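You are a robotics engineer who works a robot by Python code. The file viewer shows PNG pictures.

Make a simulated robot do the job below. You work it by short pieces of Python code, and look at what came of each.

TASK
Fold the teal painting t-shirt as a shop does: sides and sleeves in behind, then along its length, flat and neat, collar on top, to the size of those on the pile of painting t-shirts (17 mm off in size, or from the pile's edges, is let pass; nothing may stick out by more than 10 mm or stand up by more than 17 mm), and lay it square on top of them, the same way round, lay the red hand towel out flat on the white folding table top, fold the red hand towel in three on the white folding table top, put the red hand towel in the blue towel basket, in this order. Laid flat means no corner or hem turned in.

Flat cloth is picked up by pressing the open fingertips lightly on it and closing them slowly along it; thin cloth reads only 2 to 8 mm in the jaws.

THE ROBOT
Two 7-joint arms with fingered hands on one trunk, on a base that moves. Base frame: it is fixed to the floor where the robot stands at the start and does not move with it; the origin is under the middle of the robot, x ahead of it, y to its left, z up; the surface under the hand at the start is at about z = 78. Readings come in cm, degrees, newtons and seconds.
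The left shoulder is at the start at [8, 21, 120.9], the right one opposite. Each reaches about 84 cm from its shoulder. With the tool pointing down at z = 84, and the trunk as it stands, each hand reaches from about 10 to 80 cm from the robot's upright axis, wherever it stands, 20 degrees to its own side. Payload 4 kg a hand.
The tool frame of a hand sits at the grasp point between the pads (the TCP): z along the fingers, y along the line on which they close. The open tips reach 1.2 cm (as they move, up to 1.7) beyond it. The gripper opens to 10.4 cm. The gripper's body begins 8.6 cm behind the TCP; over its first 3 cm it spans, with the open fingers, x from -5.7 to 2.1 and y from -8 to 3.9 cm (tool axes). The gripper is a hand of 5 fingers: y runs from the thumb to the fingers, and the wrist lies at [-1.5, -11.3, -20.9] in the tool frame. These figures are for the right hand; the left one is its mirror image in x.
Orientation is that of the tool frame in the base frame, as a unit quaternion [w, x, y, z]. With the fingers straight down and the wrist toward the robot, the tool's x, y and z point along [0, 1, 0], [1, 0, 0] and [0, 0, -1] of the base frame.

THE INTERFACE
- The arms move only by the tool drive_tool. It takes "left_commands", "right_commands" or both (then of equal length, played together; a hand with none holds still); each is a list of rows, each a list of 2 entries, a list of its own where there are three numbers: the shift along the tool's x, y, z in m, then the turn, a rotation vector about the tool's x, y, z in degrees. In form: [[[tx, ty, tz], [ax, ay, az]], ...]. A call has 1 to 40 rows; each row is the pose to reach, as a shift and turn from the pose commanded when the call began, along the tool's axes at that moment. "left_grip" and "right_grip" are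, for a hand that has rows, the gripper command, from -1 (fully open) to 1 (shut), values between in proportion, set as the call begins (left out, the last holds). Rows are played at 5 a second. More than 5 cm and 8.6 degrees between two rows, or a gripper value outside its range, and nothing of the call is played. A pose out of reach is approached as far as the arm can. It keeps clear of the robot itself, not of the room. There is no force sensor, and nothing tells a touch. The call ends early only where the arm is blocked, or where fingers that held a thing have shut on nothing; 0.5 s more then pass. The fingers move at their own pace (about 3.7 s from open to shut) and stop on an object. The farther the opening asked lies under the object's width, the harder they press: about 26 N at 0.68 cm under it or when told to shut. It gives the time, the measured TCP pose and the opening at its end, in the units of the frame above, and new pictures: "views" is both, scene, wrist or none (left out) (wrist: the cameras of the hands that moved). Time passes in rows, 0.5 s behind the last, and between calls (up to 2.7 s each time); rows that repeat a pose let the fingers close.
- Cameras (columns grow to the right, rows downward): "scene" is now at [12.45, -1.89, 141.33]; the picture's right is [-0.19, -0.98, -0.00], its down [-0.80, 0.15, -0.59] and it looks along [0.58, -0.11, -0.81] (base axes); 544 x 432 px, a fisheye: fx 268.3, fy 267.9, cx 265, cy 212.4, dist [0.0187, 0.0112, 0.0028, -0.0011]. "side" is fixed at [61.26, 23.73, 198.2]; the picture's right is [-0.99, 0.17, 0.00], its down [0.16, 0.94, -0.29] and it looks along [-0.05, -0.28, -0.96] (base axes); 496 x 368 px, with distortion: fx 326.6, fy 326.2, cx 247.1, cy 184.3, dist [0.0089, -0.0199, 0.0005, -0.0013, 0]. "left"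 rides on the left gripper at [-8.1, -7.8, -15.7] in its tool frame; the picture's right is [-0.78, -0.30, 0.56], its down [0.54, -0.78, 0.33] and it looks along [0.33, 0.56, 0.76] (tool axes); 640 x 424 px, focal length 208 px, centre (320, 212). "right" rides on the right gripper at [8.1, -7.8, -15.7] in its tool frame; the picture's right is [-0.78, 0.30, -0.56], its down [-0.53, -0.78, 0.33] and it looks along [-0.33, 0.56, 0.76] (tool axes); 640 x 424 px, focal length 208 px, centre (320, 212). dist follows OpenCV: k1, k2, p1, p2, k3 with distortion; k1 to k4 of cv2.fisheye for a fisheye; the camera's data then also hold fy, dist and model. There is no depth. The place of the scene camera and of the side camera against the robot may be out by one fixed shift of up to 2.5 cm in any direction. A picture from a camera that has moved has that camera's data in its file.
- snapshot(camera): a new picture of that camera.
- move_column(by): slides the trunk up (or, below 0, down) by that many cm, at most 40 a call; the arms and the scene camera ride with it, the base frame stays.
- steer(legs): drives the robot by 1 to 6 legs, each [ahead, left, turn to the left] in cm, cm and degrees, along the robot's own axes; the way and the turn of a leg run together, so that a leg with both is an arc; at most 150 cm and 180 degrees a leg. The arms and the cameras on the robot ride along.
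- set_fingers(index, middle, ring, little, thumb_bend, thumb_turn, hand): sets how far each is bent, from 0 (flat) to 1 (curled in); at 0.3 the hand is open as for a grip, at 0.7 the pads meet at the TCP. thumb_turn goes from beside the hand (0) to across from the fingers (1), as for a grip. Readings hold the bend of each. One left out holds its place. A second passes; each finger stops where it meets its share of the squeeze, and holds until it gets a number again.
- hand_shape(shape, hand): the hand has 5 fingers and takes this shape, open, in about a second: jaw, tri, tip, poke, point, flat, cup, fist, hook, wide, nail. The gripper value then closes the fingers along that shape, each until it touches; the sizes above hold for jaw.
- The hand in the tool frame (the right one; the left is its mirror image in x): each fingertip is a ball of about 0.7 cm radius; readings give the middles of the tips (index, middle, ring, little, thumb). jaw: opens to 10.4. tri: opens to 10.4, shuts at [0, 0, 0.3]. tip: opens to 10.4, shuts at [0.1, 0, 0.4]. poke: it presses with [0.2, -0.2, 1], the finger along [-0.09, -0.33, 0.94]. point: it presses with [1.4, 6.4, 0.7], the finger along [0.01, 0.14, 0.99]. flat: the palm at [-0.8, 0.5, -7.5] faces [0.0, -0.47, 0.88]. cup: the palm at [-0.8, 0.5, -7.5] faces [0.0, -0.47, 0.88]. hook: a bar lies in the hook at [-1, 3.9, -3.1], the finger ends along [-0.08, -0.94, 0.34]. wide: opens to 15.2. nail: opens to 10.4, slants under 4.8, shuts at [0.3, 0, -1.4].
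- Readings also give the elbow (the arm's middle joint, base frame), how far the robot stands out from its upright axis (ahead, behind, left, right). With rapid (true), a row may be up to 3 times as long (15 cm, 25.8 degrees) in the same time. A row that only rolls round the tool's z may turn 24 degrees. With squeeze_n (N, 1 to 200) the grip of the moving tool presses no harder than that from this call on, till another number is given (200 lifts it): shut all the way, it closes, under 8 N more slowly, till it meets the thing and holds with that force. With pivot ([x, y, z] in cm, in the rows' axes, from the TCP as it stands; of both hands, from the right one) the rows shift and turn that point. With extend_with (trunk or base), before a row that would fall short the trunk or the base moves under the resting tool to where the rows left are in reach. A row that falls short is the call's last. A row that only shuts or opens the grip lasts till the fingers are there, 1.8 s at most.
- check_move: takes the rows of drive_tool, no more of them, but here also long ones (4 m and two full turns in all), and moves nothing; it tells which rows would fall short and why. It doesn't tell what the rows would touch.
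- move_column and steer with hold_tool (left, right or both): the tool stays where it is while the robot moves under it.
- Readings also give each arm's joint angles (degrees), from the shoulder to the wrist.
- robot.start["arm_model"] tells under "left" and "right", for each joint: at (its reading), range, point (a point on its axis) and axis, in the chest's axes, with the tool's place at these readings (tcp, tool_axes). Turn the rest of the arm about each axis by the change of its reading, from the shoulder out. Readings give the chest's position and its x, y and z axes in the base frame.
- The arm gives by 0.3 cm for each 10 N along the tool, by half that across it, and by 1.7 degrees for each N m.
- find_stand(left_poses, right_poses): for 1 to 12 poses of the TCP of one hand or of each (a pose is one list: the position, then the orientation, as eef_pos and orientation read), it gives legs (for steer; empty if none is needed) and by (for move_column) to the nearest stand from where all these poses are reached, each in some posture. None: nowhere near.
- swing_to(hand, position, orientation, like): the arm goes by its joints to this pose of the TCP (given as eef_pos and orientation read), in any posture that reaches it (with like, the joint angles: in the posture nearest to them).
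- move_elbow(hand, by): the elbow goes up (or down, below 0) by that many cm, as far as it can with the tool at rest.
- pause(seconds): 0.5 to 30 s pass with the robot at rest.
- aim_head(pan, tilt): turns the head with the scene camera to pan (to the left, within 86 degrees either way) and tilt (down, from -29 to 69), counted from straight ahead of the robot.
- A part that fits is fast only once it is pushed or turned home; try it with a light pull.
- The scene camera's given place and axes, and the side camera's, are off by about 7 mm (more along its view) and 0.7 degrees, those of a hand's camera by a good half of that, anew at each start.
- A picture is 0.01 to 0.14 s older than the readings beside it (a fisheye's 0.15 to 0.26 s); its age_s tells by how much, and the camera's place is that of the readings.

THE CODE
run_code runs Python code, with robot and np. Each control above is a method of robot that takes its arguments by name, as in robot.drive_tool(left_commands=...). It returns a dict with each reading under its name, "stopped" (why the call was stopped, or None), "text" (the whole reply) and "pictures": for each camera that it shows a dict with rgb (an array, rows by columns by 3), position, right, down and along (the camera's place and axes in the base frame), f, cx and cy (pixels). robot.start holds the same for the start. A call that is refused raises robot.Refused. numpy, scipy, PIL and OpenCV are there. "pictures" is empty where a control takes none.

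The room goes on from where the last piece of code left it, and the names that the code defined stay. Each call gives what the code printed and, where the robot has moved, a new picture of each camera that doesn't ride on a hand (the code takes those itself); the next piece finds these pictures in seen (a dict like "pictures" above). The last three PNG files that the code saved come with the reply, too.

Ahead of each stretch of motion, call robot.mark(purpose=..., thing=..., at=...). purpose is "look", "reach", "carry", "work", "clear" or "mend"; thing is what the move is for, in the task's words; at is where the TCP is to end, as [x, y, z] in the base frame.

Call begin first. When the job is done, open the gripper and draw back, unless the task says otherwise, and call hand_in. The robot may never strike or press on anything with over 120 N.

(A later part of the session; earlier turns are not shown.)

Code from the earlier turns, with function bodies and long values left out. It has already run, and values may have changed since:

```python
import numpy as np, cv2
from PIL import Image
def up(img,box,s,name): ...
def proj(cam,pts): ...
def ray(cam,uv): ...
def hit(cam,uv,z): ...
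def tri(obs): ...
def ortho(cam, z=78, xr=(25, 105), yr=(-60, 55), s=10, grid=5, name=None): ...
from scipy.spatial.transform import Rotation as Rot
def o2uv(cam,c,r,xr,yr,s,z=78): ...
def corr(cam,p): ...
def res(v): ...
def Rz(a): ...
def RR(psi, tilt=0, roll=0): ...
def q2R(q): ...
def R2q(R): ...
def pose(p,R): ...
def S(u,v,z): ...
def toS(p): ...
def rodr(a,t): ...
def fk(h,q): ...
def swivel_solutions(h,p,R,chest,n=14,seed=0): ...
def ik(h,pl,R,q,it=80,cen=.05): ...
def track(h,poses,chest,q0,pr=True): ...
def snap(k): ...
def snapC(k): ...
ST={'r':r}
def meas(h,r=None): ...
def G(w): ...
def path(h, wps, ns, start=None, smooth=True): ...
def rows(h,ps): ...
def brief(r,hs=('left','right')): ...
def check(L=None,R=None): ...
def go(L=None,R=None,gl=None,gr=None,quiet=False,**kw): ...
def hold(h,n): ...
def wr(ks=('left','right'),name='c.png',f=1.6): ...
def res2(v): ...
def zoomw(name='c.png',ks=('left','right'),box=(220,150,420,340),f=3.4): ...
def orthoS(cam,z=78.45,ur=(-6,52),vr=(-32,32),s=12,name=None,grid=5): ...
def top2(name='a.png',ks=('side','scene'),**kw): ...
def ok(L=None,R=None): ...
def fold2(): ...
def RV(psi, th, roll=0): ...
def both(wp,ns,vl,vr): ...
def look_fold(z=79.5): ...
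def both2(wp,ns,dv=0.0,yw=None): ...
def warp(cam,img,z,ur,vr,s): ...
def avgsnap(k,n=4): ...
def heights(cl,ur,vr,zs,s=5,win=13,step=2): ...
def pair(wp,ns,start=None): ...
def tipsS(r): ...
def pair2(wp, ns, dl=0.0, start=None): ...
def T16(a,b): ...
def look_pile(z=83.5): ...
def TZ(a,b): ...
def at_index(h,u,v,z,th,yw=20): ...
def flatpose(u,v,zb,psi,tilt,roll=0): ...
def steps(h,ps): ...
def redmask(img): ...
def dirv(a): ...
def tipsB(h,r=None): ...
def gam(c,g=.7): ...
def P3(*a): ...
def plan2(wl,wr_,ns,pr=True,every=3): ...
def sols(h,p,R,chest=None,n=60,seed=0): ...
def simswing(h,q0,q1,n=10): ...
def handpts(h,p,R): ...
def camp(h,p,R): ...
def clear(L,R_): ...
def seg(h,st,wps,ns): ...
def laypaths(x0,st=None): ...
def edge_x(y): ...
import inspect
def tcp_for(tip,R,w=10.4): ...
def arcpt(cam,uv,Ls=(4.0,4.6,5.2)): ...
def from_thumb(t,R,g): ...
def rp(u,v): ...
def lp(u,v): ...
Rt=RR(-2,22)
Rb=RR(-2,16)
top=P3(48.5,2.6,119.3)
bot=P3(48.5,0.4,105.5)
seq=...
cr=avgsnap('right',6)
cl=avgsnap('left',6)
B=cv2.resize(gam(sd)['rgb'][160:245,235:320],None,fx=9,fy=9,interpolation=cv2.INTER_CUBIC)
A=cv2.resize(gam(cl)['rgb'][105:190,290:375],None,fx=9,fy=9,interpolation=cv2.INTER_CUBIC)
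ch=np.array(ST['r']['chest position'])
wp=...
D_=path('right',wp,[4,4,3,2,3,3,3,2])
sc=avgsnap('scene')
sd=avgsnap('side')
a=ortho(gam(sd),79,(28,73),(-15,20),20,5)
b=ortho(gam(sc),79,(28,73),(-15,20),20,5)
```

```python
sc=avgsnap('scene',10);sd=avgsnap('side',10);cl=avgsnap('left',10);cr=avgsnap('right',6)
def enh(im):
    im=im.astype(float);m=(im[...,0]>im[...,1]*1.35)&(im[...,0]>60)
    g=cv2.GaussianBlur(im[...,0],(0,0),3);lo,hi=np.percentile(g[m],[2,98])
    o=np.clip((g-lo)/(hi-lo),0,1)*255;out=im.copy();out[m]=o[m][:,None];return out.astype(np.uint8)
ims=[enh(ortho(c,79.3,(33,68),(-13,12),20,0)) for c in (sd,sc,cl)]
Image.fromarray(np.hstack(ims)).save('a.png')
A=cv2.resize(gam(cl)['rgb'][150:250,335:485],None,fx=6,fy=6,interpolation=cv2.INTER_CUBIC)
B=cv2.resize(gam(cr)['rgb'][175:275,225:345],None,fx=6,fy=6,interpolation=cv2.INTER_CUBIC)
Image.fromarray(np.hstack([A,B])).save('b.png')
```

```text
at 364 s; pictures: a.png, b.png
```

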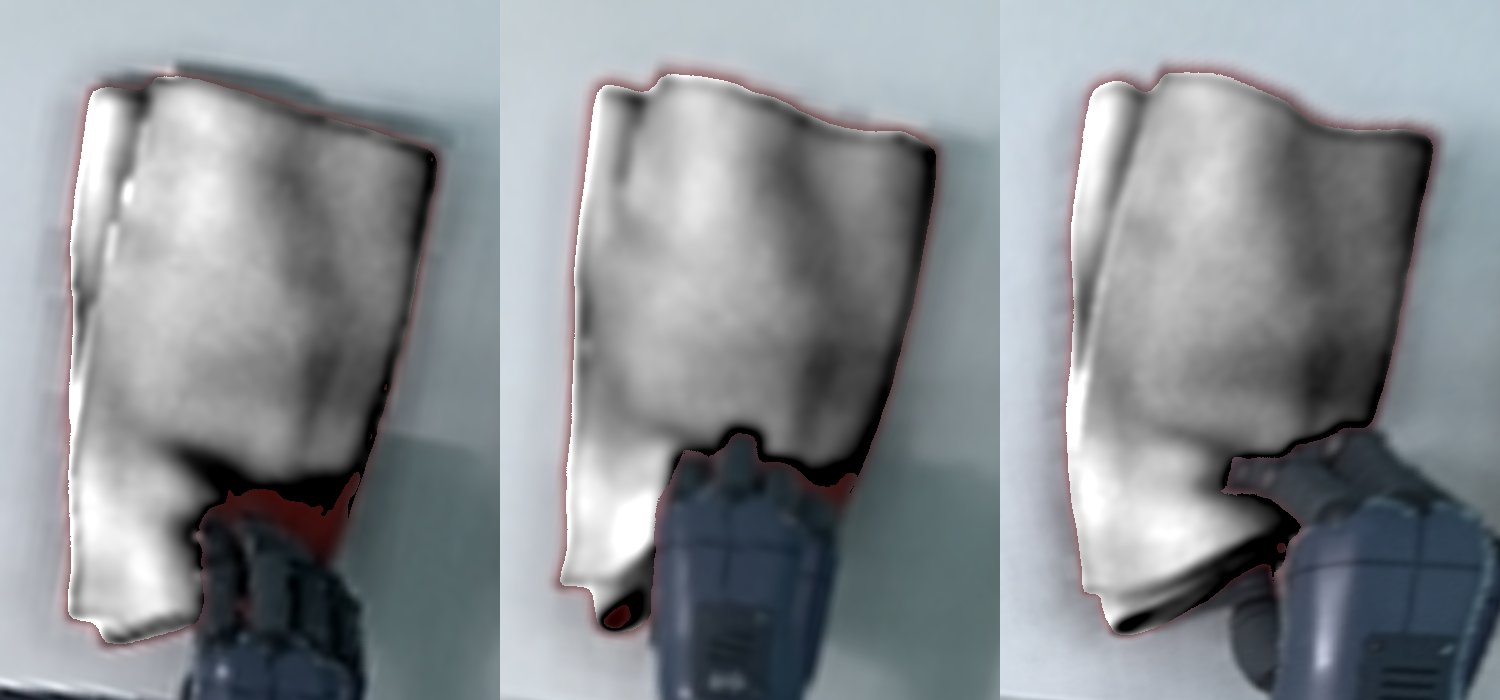

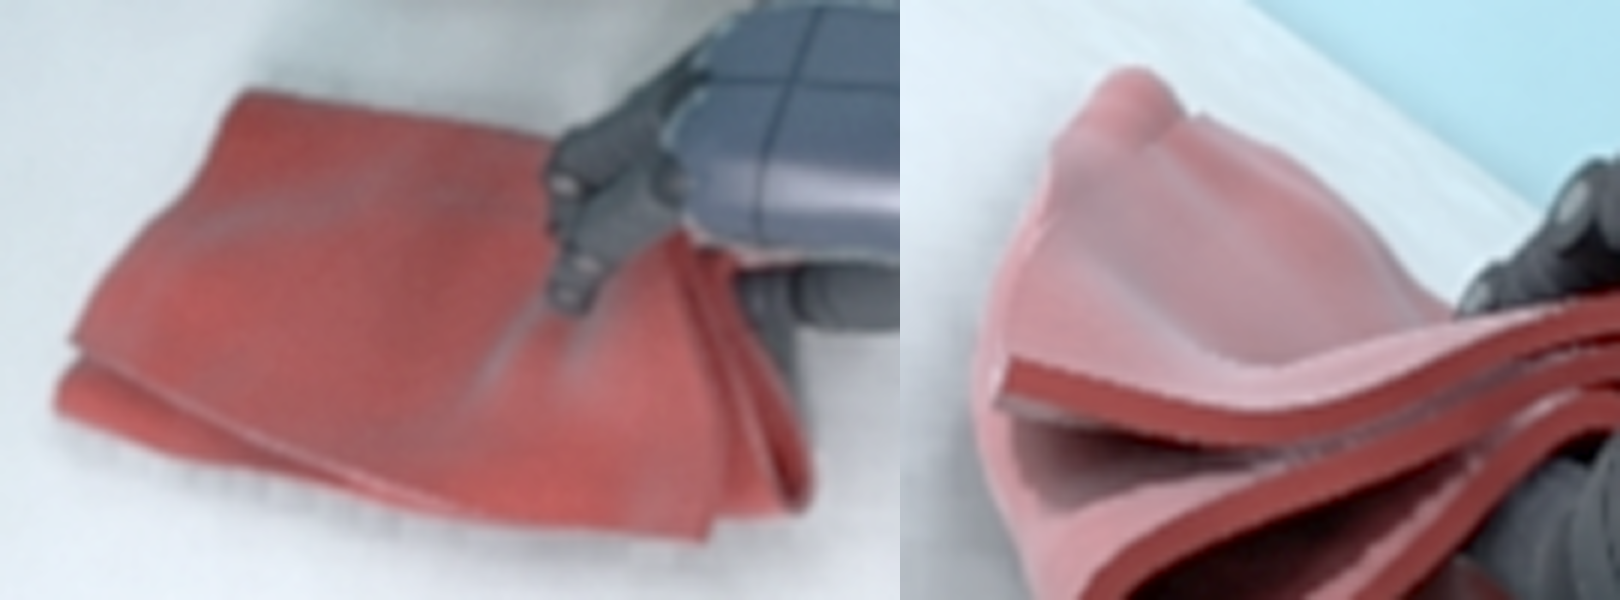

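```python
import linecache
fn=inspect.getsourcefile(enh) or enh.__code__.co_filename
print(enh.__code__.co_filename, go.__code__.co_filename)
ks=[k for k in linecache.cache if k[:6]==enh.__code__.co_filename[:6]]
print(len(ks),ks[-40:])
```

```text
code173 code8
6 ['code17', 'code170', 'code171', 'code172', 'code173', 'code174']
at 364 s; pictures: none, as the robot has not moved
```

```python
cr=avgsnap('right',12)
A=cv2.resize(gam(cr,.45)['rgb'][205:335,235:405],None,fx=8,fy=8,interpolation=cv2.INTER_CUBIC)
Image.fromarray(A).save('a.png')
```

```text
at 364 s; pictures: a.png
```

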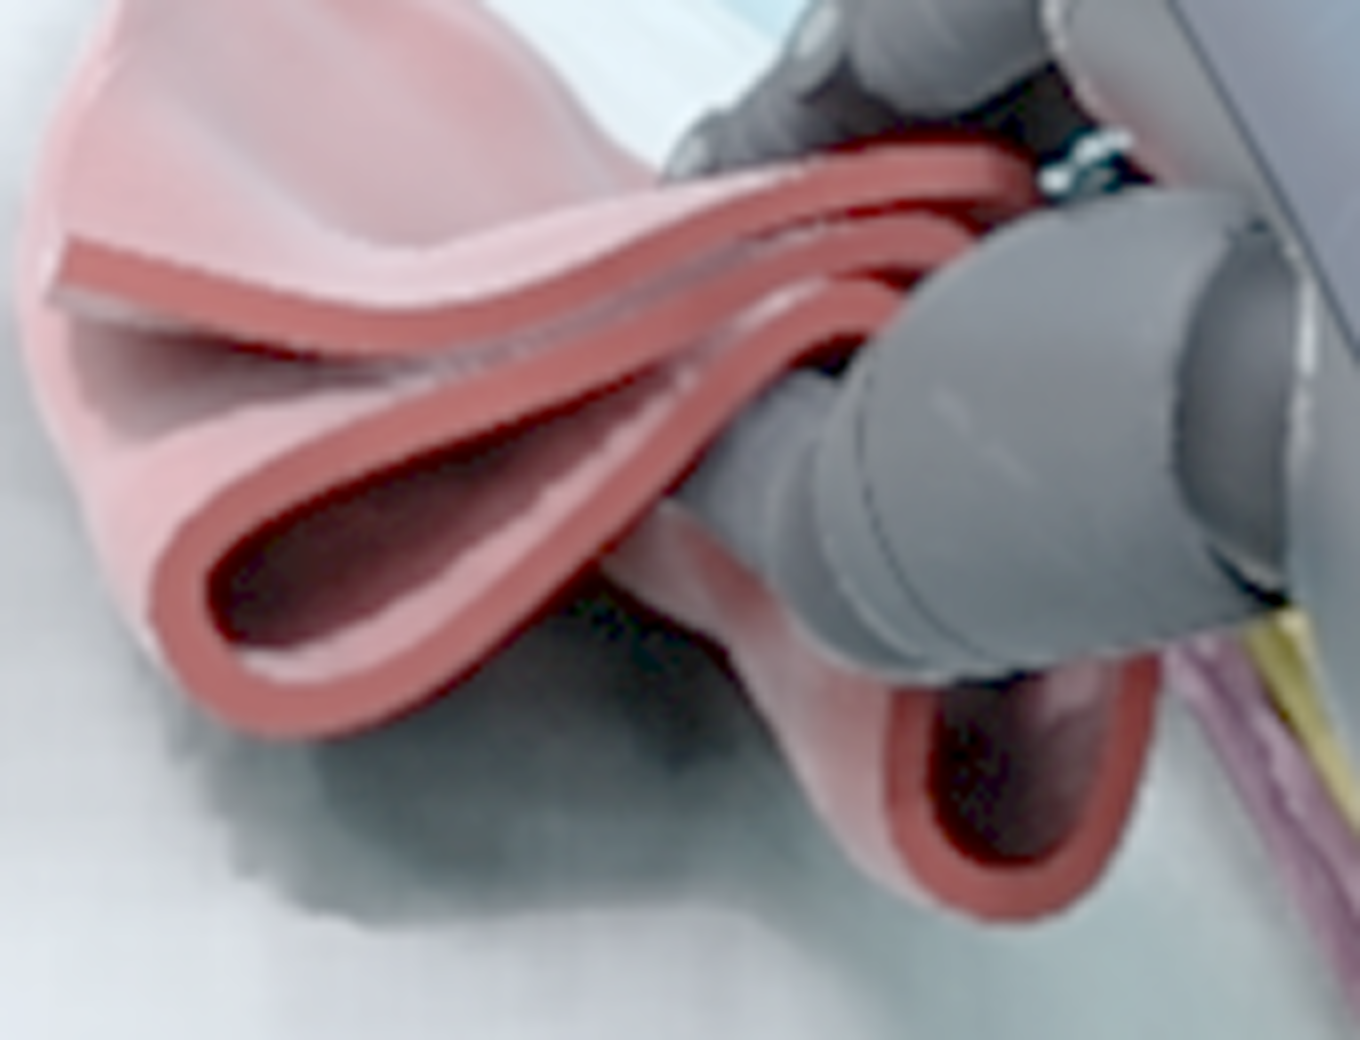

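```python
R1=RR(-4,42)
pd=P3(39.9,0.2,80.5)
D1=path('right',[(pd,R1)],[4])
O_=[]
for i in range(1,9):
    g=min(5.3,1.6+.56*i);x=np.interp(i,[0,2,8],[39.4,38.8,32.6]);z=np.interp(i,[0,2,8],[79.8,79.3,79.2])
    O_.append((from_thumb(P3(x,0.2+.07*(39.4-x),z),R1,g),R1))
O_+=seg('right',O_[-1],[(P3(33.0,-2.5,83.2),RR(2,42)),(P3(33.5,-5.5,85),RR(6,42))],[2,2])
print(steps('right',D1+O_),ok(None,D1+O_))
robot.mark(purpose='mend',thing='red hand towel',at=[33.5,-5.5,85])
if ok(None,D1+O_)[0]:
    r=go(None,D1,quiet=True)
    r=go(None,O_,gr=G(4.0))
sc=avgsnap('scene',6);sd=avgsnap('side',6);cr=avgsnap('right',8);cl=avgsnap('left',6)
a=ortho(gam(sd),79.3,(28,68),(-15,15),22,5);b=ortho(gam(sc),79.3,(28,68),(-15,15),22,5)
Image.fromarray(np.hstack([a,b])).save('a.png')
cs=wr()
```

```text
(np.float64(2.12), np.float64(3.0)) (True, 'every row is in reach')
t 367.9 stopped None chest z 132.85
  right [33.6  -5.39 85.07] dev [0.1  0.11 0.07] [-0.1  0.1 -0.1] w 4.03 bend [0.55, 0.54, 0.55, 0.55, 0.54, 1.0] q [-51 -34  -4  88  72  53 -53] el [-2.5, -30.5, 109.1]
    tips z [86.57 86.61 86.78 87.92 82.96] y [2.71, 2.73, 2.68, 2.89, -2.78]
at 368 s; pictures: scene, side, a.png, c.png
```

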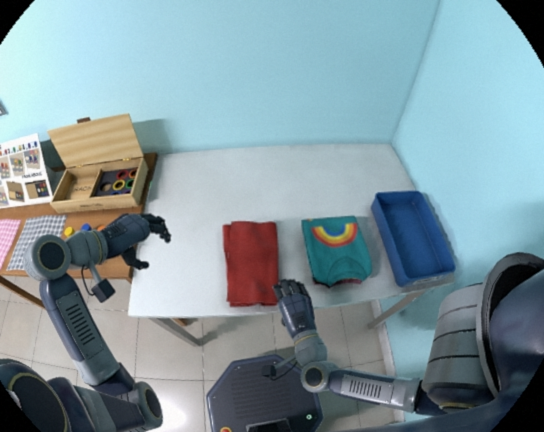

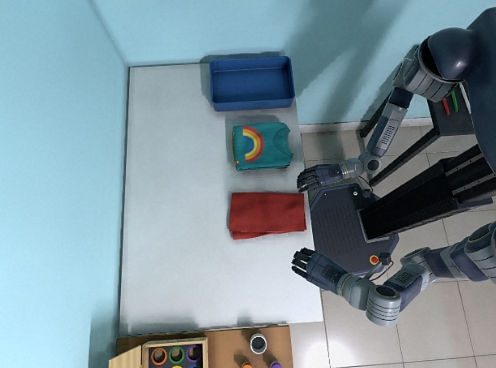

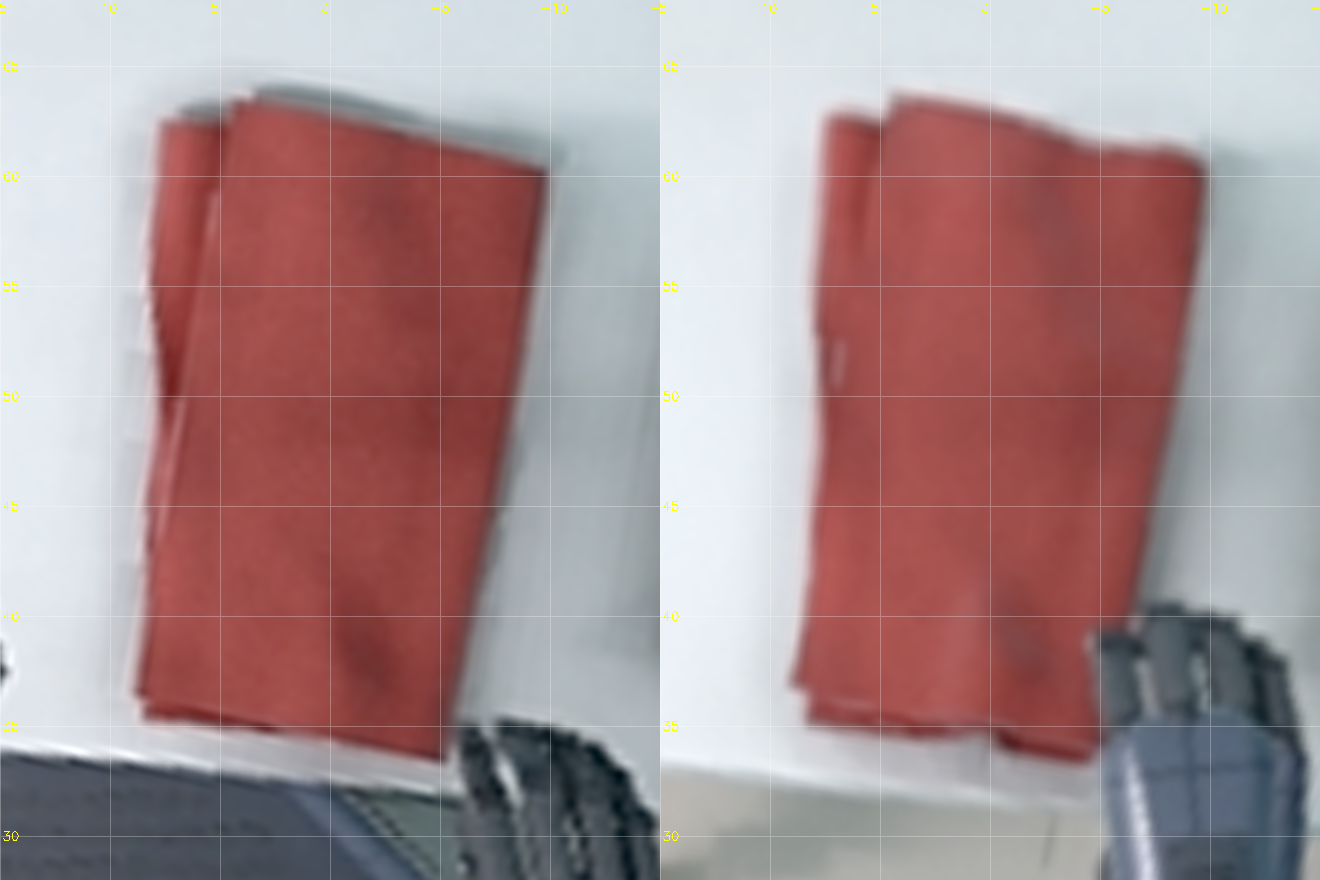

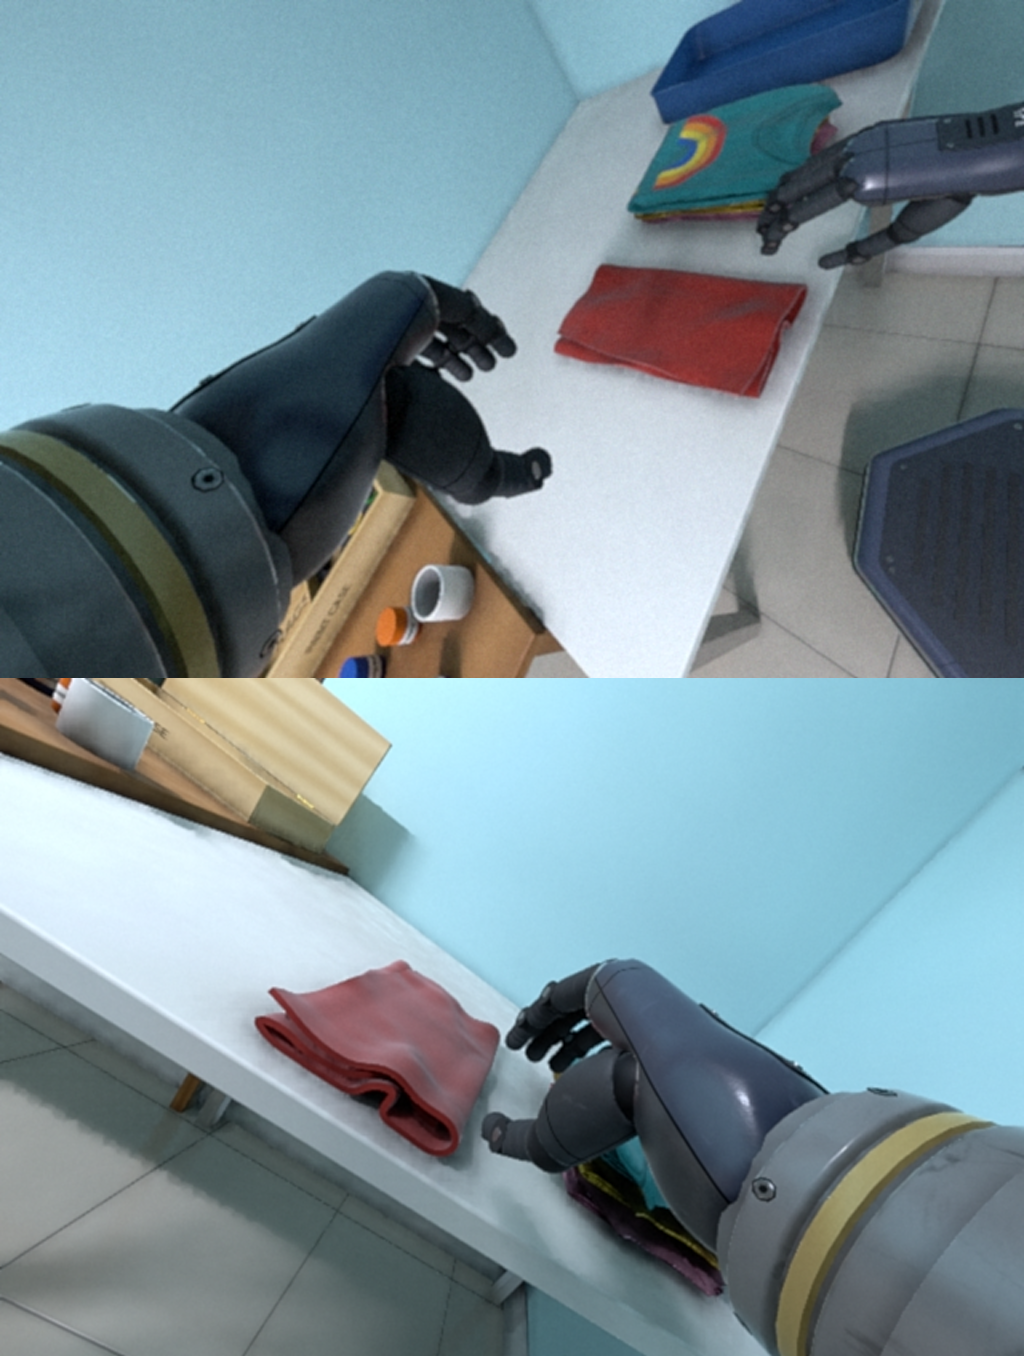

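```python
cr=avgsnap('right',12)
def endview(cam,a,b,s=60,zr=(77,83),m=2):
    a=np.array(a,float);b=np.array(b,float);d=(b-a)/np.linalg.norm(b-a);Ln=np.linalg.norm(b-a)
    us=np.arange(-m,Ln+m,1/s);zs=np.arange(zr[1],zr[0],-1/s)
    P=np.zeros((len(zs),len(us),3));P[...,:2]=a+us[None,:,None]*d;P[...,2]=zs[:,None]
    uv=proj(cam,P).astype(np.float32);im=cv2.remap(cam['rgb'],uv[...,0],uv[...,1],cv2.INTER_CUBIC)
    for u in range(0,int(Ln)+2):
        c=int((u+m)*s);cv2.line(im,(c,0),(c,14),(0,0,0),1);cv2.putText(im,'%.1f'%(a+u*d)[1],(c-14,28),0,.4,(0,0,0),1)
    for z in range(zr[0]+1,zr[1]):
        c=int((zr[1]-z)*s);cv2.line(im,(0,c),(14,c),(0,0,0),1);cv2.putText(im,str(z),(16,c+4),0,.4,(0,0,0),1)
    return im
e=endview(gam(cr,.5),(35.3,8.5),(33.4,-5.3),s=75)
A=cv2.resize(gam(cr,.5)['rgb'][170:305,150:325],None,fx=7.5,fy=7.5,interpolation=cv2.INTER_CUBIC)
Image.fromarray(e).save('a.png');Image.fromarray(A).save('b.png')
```

```text
at 368 s; pictures: a.png, b.png
```

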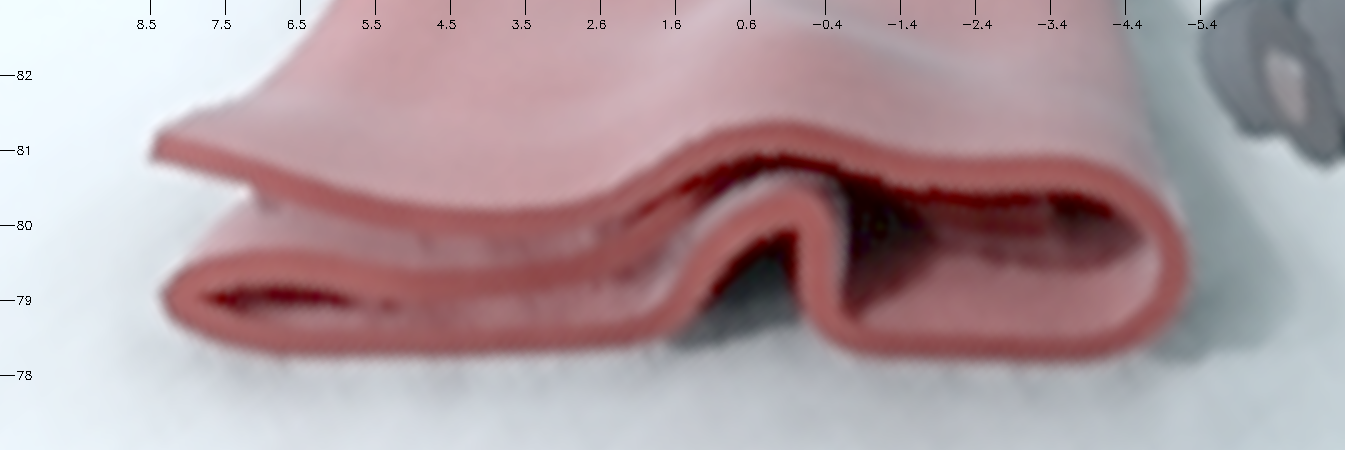

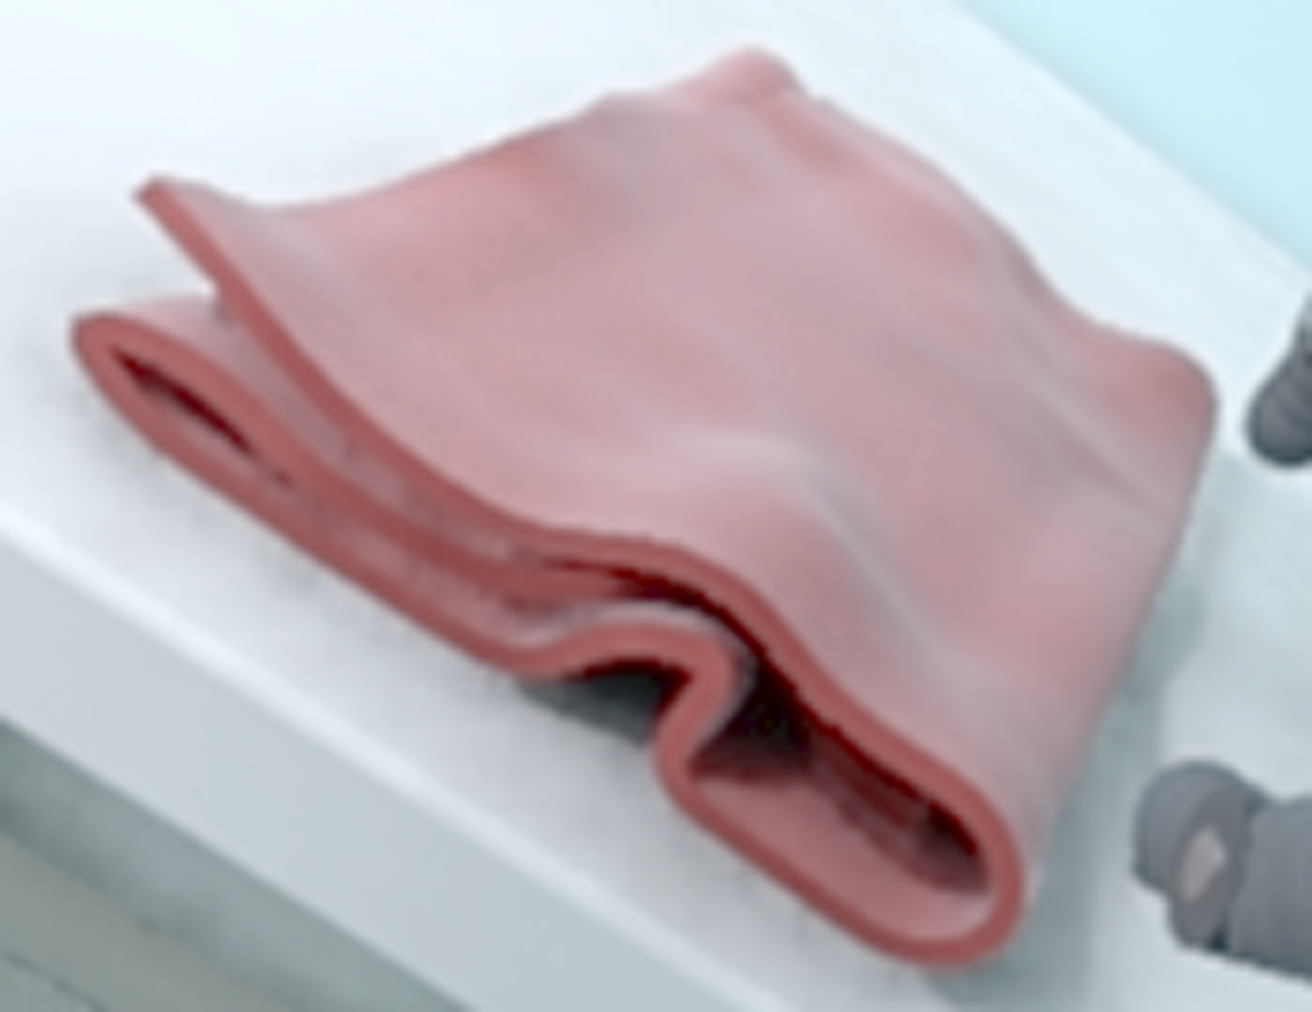

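```python
def Rrail(psi,tilt,pron):
    return Rot.from_rotvec(np.radians(pron)*dirv(psi)).as_matrix()@RR(psi,tilt)
RLg=Rrail(-22,48,40)
print(RLg.round(2))
def from_thumbL(t,R,g): return np.array(t,float)+R@np.array([0,g/2+.03,-.25])
pLg=from_thumbL(P3(35.9,-4.3,80.0),RLg,5.0)
print('tcp',pLg,'cam',camp('left',pLg,RLg),'wrist',pLg+RLg@[1.5,-11.3,-20.9])
RRg=RR(81,6);pRg=P3(56.3,-7.9,79.15)
ch=np.array(ST['r']['chest position'])
# left approach
qL=ST['r']['left_joint angles']
La=path('left',[(P3(35,8,93),Rrail(-34,32,15)),(pLg-5*dirv(-15)+[0,0,1.5],RLg),(pLg,RLg)],[7,7,3])
print(steps('left',La),ok(La,None));qL1=track('left',La[1::2],ch,qL)
Ra=path('right',[(P3(37,-3,91),RR(35,32)),(P3(47,-5,91),RR(65,14)),(pRg+[0,0,6],RRg),(pRg,RRg)],[5,5,4,3])
print(steps('right',Ra),ok(None,Ra));qR1=track('right',Ra,ch,ST['r']['right_joint angles'])
```

```text
[[ 0.29  0.44  0.85]
 [ 0.71 -0.69  0.12]
 [ 0.64  0.57 -0.51]]
tcp [36.80436406 -6.08481235 81.56842931] cam [17.68912058 -8.31849606 79.96901575] wrist [14.47806731  0.30140954 86.81272559]
(np.float64(2.82), np.float64(4.14)) (True, 'every row is in reach')
l [ 39.  17. 101.] err 0.0 [ 17 -12  -8 126  38 -76 -51] elbow [  0.  24. 104.] margin 20@4
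l [37. 14. 98.] err 0.0 [  7 -28  -9 124  36 -49 -58] elbow [ -7.  24. 107.] margin 22@4
l [36. 10. 95.] err 0.0 [ -4 -36 -12 117  34 -21 -60] elbow [-10.  28. 110.] margin 30@4
l [34.  6. 91.] err 0.0 [ -4 -37 -22 106  28   0 -61] elbow [-11.  28. 110.] margin 29@2
l [33.  2. 88.] err 0.0 [  3 -34 -36  91  28  18 -71] elbow [-10.  26. 109.] margin 31@2
l [32. -2. 85.] err 0.0 [ 11 -28 -51  74  31  36 -79] elbow [ -7.  25. 107.] margin 38@2
l [32. -5. 83.] err 0.0 [ 26 -24 -68  57  29  51 -81] elbow [ -4.  22. 106.] margin 42@2
l [35. -6. 82.] err 0.0 [ 41 -24 -76  51  21  50 -76] elbow [ -2.  19. 106.] margin 42@2
(np.float64(3.53), np.float64(6.98)) (True, 'every row is in reach')
r [34. -5. 87.] err 0.0 [-43 -37  -3  94  64  37 -52] elbow [ -6. -29. 110.] margin 28@2
r [34. -4. 88.] err 0.0 [-39 -39   1 100  59  24 -51] elbow [ -7. -29. 111.] margin 26@2
r [35. -3. 90.] err 0.0 [-38 -39   5 104  53  12 -47] elbow [ -8. -28. 111.] margin 26@2
r [36. -3. 91.] err 0.0 [-44 -38  13 106  50   3 -41] elbow [ -6. -30. 111.] margin 27@2
r [37. -3. 91.] err 0.0 [-57 -39  24 107  56  -3 -41] elbow [ -3. -32. 111.] margin 27@2
r [38. -3. 91.] err 0.0 [-45 -31  27 106  68 -25 -62] elbow [ -4. -27. 108.] margin 35@2
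r [40. -3. 91.] err 0.0 [-40 -21  32 104  64 -44 -65] elbow [ -2. -23. 105.] margin 43@4
r [42. -4. 91.] err 0.0 [-41 -10  41  99  58 -60 -68] elbow [  3. -19. 104.] margin 47@4
r [45. -4. 91.] err 0.0 [-34   3  44  93  50 -76 -74] elbow [  8. -15. 103.] margin 39@6
r [47. -5. 91.] err 0.0 [-16  12  28  86  44 -84 -77] elbow [ 13. -14. 103.] margin 30@6
r [50. -6. 90.] err 0.0 [  2  18   7  77  46 -84 -78] elbow [ 16. -16. 104.] margin 30@6
r [53. -7. 89.] err 0.0 [ 16  27 -14  64  53 -80 -81] elbow [ 20. -20. 105.] margin 34@6
r [55. -8. 87.] err 0.0 [ 22  37 -32  50  64 -75 -85] elbow [ 23. -23. 108.] margin 40@6
r [56. -8. 85.] err 0.0 [ 21  43 -41  39  72 -72 -90] elbow [ 26. -24. 110.] margin 36@4
r [56. -8. 83.] err 0.0 [ 20  44 -42  34  75 -69 -94] elbow [ 27. -24. 110.] margin 32@4
r [56. -8. 81.] err 0.0 [ 18  45 -40  28  76 -67 -98] elbow [ 27. -23. 111.] margin 25@4
r [56. -8. 79.] err 0.0 [  13   46  -34   19   75  -65 -104] elbow [ 28. -22. 111.] margin 17@4
at 368 s; pictures: scene, side
```

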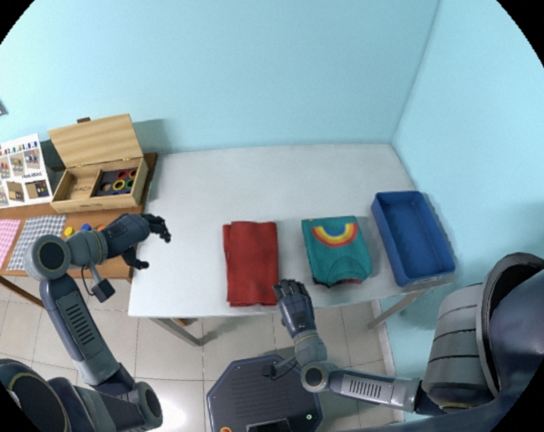

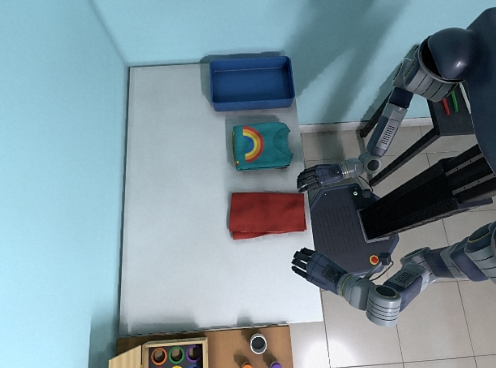

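```python
RLg=Rrail(-16,46,72)
tg=P3(35.9,-4.2,79.75)
pLg=from_thumbL(tg,RLg,4.6)
print(RLg.round(2));print('tcp',pLg,'cam',camp('left',pLg,RLg),'wrist',pLg+RLg@[1.5,-11.3,-20.9])
for nm,t in (('idx',[-.6,2.3,.4]),('mid',[1.1,2.3,.4]),('idxshut',[-.6,-.4,.4]),('thumbbase',[-1.5,-5,-8]),('idxknuck',[-1.5,3,-8]),('idxPIP',[-.9,4,-3.5])):
    print(nm,(pLg+RLg@np.array(t)).round(1))
La=path('left',[(P3(35,8,93),Rrail(-32,32,25)),(pLg-5*dirv(-12)+[0,0,1.5],RLg),(pLg,RLg)],[7,8,3])
print(steps('left',La),ok(La,None));qL1=track('left',La[2::3],ch,qL)
def C(z): return np.array([ch[0],ch[1],z])
up1=seg('left',La[-1],[(P3(37,-3,89),Rrail(-20,46,35)),(P3(38,3,100),Rrail(-25,46,0))],[5,5]);q=track('left',up1[1::2],C(133),qL1)
h1=seg('left',(P3(38,3,112),up1[-1][1]),[(P3(36.5,-9,96),Rrail(-20,46,10))],[4]);q=track('left',h1,C(145),q)
for z in (139,133,126): q=track('left',h1[-1:],C(z),q)
h2=seg('left',h1[-1],[(P3(37.5,1,92),Rrail(-20,46,0)),(P3(38,6,81.5),Rrail(-14,46,-12))],[3,3]);q=track('left',h2,C(126),q)
print()
up1=seg('right',Ra[-1],[(P3(57.5,0,100),RR(81,0))],[6]);q=track('right',up1[1::2],C(133),qR1)
h1=seg('right',(P3(57.5,0,112),up1[-1][1]),[(P3(56,-12,96),RR(81,0))],[4]);q=track('right',h1,C(145),q)
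for z in (139,133,126): q=track('right',h1[-1:],C(z),q)
h2=seg('right',h1[-1],[(P3(57,-2,92),RR(81,0)),(P3(57.5,3,81),RR(81,10))],[3,3]);q=track('right',h2,C(126),q)
```

```text
[[ 0.09  0.48  0.87]
 [ 0.3  -0.85  0.44]
 [ 0.95  0.22 -0.21]]
tcp [36.79808586 -6.28761079 80.32159687] cam [18.65543664 -8.92826738 74.25437244] wrist [13.25342029 -5.37606431 83.72274468]
idx [38.2 -8.2 80.2]
mid [38.3 -7.7 81.8]
idxshut [36.9 -6.  79.6]
thumbbase [27.3 -6.  79.5]
idxknuck [ 31.1 -12.8  81.3]
idxPIP [ 35.6 -11.5  81.1]
(np.float64(2.85), np.float64(5.98)) (False, 'left hand would fall short: row 14, 15, 16, 17, 18 (row 14: the arm would meet the other arm; short by 1.5 cm and 5.0 degrees; another posture of the arm reaches the last pose; with extend_with the robot looks for a place from which the rows are in reach)')
l [38. 15. 99.] err 0.0 [ 15 -23 -13 127  32 -59 -57] elbow [ -5.  23. 106.] margin 19@4
l [36. 10. 95.] err 0.0 [  2 -38 -20 116  21 -15 -59] elbow [-12.  26. 110.] margin 27@2
l [34.  4. 90.] err 0.0 [ 16 -42 -37  96  13  13 -75] elbow [-12.  22. 111.] margin 24@2
l [33. -2. 85.] err 0.0 [ 31 -36 -56  67  16  41 -97] elbow [ -8.  18. 109.] margin 29@2
l [32. -5. 82.] err 0.0 [  60  -34  -72   32    1   67 -105] elbow [ -2.  12. 108.] margin 30@4
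l [37. -6. 80.] err 0.0 [  81  -34  -77   19  -14   70 -102] elbow [  4.   9. 108.] margin 16@4
l [37. -5. 84.] err 0.0 [ 56 -33 -72  47   4  51 -91] elbow [ -2.  13. 108.] margin 33@2
l [37. -4. 87.] err 0.0 [ 36 -30 -65  67  19  39 -85] elbow [ -5.  18. 108.] margin 35@2
l [37. -2. 91.] err 0.0 [ 19 -29 -53  83  32  28 -79] elbow [ -7.  22. 107.] margin 36@2
l [37.  0. 95.] err 0.0 [  7 -31 -41  98  40  15 -72] elbow [ -8.  25. 108.] margin 35@2
l [ 38.   3. 100.] err 0.0 [  0 -33 -28 111  45   2 -60] elbow [ -9.  27. 109.] margin 33@2
l [ 38.   0. 108.] err 0.0 [  1 -29 -36 100  46  13 -64] elbow [ -7.  27. 119.] margin 37@2
l [ 37.  -3. 104.] err 0.0 [  4 -23 -45  88  50  25 -67] elbow [ -5.  27. 118.] margin 42@2
l [ 37.  -6. 100.] err 0.0 [ 12 -16 -62  74  55  37 -68] elbow [ -1.  26. 116.] margin 49@2
l [36. -9. 96.] err 0.0 [ 43 -21 -84  57  35  42 -58] elbow [ -1.  20. 117.] margin 44@2
l [36. -9. 96.] err 0.0 [ 32 -25 -74  73  43  34 -71] elbow [ -4.  21. 112.] margin 40@2
l [36. -9. 96.] err 0.0 [ 29 -30 -72  86  52  28 -86] elbow [ -6.  20. 107.] margin 35@2
l [36. -9. 96.] err 0.0 [  32  -39  -73   98   61   21 -107] elbow [ -9.  17. 103.] margin 26@2
l [37. -5. 95.] err 0.0 [  24  -37  -62  104   67   17 -104] elbow [ -9.  20. 103.] margin 29@2
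l [37. -2. 94.] err 0.0 [ 13 -34 -50 106  68  15 -95] elbow [ -9.  23. 102.] margin 31@2
l [38.  1. 92.] err 0.0 [  1 -31 -37 106  66  15 -83] elbow [ -8.  27. 101.] margin 35@2
l [38.  3. 89.] err 0.0 [-13 -28 -26 103  63  21 -68] elbow [ -7.  31. 100.] margin 37@2
l [38.  5. 86.] err 0.0 [-24 -27 -18  96  58  28 -52] elbow [ -5.  33. 100.] margin 39@2
l [38.  6. 82.] err 0.0 [-30 -24 -13  86  53  34 -38] elbow [-3. 34. 99.] margin 41@2

r [57. -5. 86.] err 0.0 [ 19  45 -45  41  72 -69 -84] elbow [ 27. -24. 111.] margin 39@4
r [57. -3. 93.] err 0.0 [ 22  50 -55  53  75 -71 -69] elbow [ 29. -26. 113.] margin 43@6
r [ 58.   0. 100.] err 0.0 [ 21  60 -62  58  81 -73 -57] elbow [ 32. -27. 117.] margin 42@6
r [ 57.  -3. 108.] err 0.0 [ 25  56 -64  56  81 -71 -63] elbow [ 30. -28. 128.] margin 43@6
r [ 57.  -6. 104.] err 0.0 [ 27  52 -63  52  80 -70 -71] elbow [ 28. -28. 126.] margin 44@6
r [ 56.  -9. 100.] err 0.0 [ 28  49 -60  46  79 -69 -79] elbow [ 27. -28. 125.] margin 44@4
r [ 56. -12.  96.] err 0.0 [ 27  47 -56  38  78 -69 -89] elbow [ 27. -27. 124.] margin 35@4
r [ 56. -12.  96.] err 0.0 [ 33  50 -62  50  80 -73 -80] elbow [ 26. -30. 119.] margin 41@6
r [ 56. -12.  96.] err 0.0 [ 37  57 -67  58  85 -76 -72] elbow [ 27. -32. 116.] margin 39@6
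r [ 56. -12.  96.] err 0.0 [ 40  65 -70  64  92 -79 -64] elbow [ 28. -35. 113.] margin 36@6
r [56. -8. 95.] err 0.0 [ 35  64 -69  64  90 -76 -61] elbow [ 29. -33. 112.] margin 39@6
r [57. -5. 94.] err 0.0 [ 30  62 -68  62  86 -74 -59] elbow [ 30. -30. 111.] margin 41@6
r [57. -2. 92.] err 0.0 [ 25  60 -66  60  83 -72 -58] elbow [ 31. -28. 110.] margin 43@6
r [57.  0. 89.] err 0.0 [ 22  55 -62  56  82 -69 -63] elbow [ 30. -27. 108.] margin 46@6
r [57.  2. 86.] err 0.0 [ 18  50 -56  50  80 -66 -70] elbow [ 29. -24. 106.] margin 47@4
r [57.  3. 81.] err 0.0 [ 11  46 -46  40  80 -63 -81] elbow [ 29. -21. 104.] margin 37@4
at 368 s; pictures: scene, side
```

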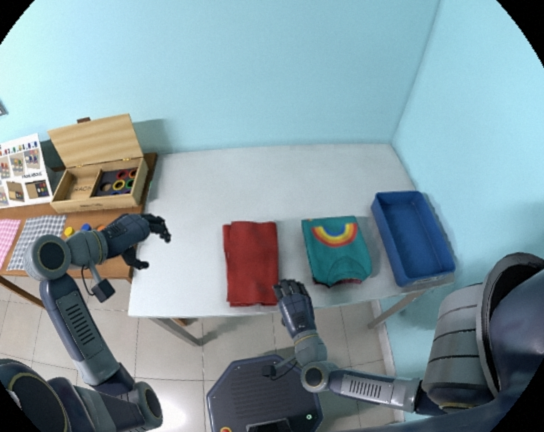

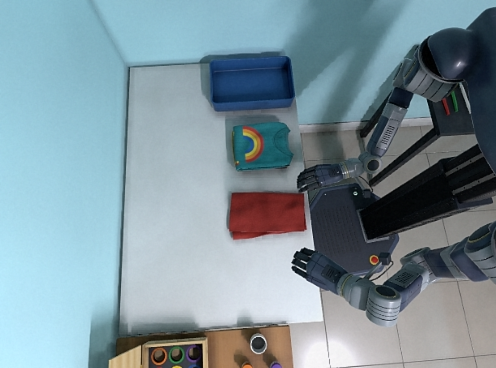

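```python
Ra=path('right',[(P3(37,-3,91),RR(35,32)),(P3(47,-5,91.5),RR(65,14)),(pRg+[0,0,10],RRg)],[5,5,4])
robot.mark(purpose='mend',thing='red hand towel (take it by the fold)',at=[56.3,-7.9,79.2])
print(steps('right',Ra),ok(None,Ra))
if ok(None,Ra)[0]:
    r=go(None,Ra)
    if not r['stopped']:
        r=robot.move_column(by=-5);ST['r']=r;CMD={h:meas(h) for h in('left','right')};brief(r)
ch=np.array(ST['r']['chest position'])
cr=avgsnap('right',8);sd=avgsnap('side',6)
a=ortho(gam(sd),79.3,(28,68),(-15,15),22,5);b=ortho(gam(cr),79.3,(28,68),(-15,15),22,5)
Image.fromarray(np.hstack([a,b])).save('a.png')
cs=wr()
```

```text
(np.float64(2.72), np.float64(6.98)) (True, 'every row is in reach')
t 371.8 stopped None chest z 132.88
  right [56.33 -7.87 89.28] dev [0.03 0.03 0.13] [-0.  -0.1  0. ] w 4.03 bend [0.55, 0.54, 0.55, 0.55, 0.54, 1.0] q [ -12   43   45   50   13  -93 -102] el [27.5, -10.3, 110.1]
    tips z [89.14 89.19 89.46 90.8  88.65] y [2.71, 2.73, 2.68, 2.89, -2.78]
t 373.0 stopped None chest z 127.87
  left [41.25 20.87 99.91] dev [0. 0. 0.] [0. 0. 0.] w 5.57 bend [0.49, 0.49, 0.48, 0.49, 0.49, 1.0] q [ 28   7 -12 122  43 -96 -43] el [9.7, 27.2, 97.9]
    tips z [100.25 100.24 100.54 101.82  98.9 ] y [3.46, 3.55, 3.55, 3.84, -3.6]
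  right [56.32 -7.89 84.3 ] dev [0. 0. 0.] [0. 0. 0.] w 4.03 bend [0.55, 0.54, 0.55, 0.55, 0.54, 1.0] q [ -13   44   46   50   12  -93 -102] el [27.6, -10.1, 105.2]
    tips z [84.17 84.22 84.49 85.84 83.67] y [2.71, 2.73, 2.68, 2.89, -2.78]
at 373 s; pictures: scene, side, a.png, c.png
```

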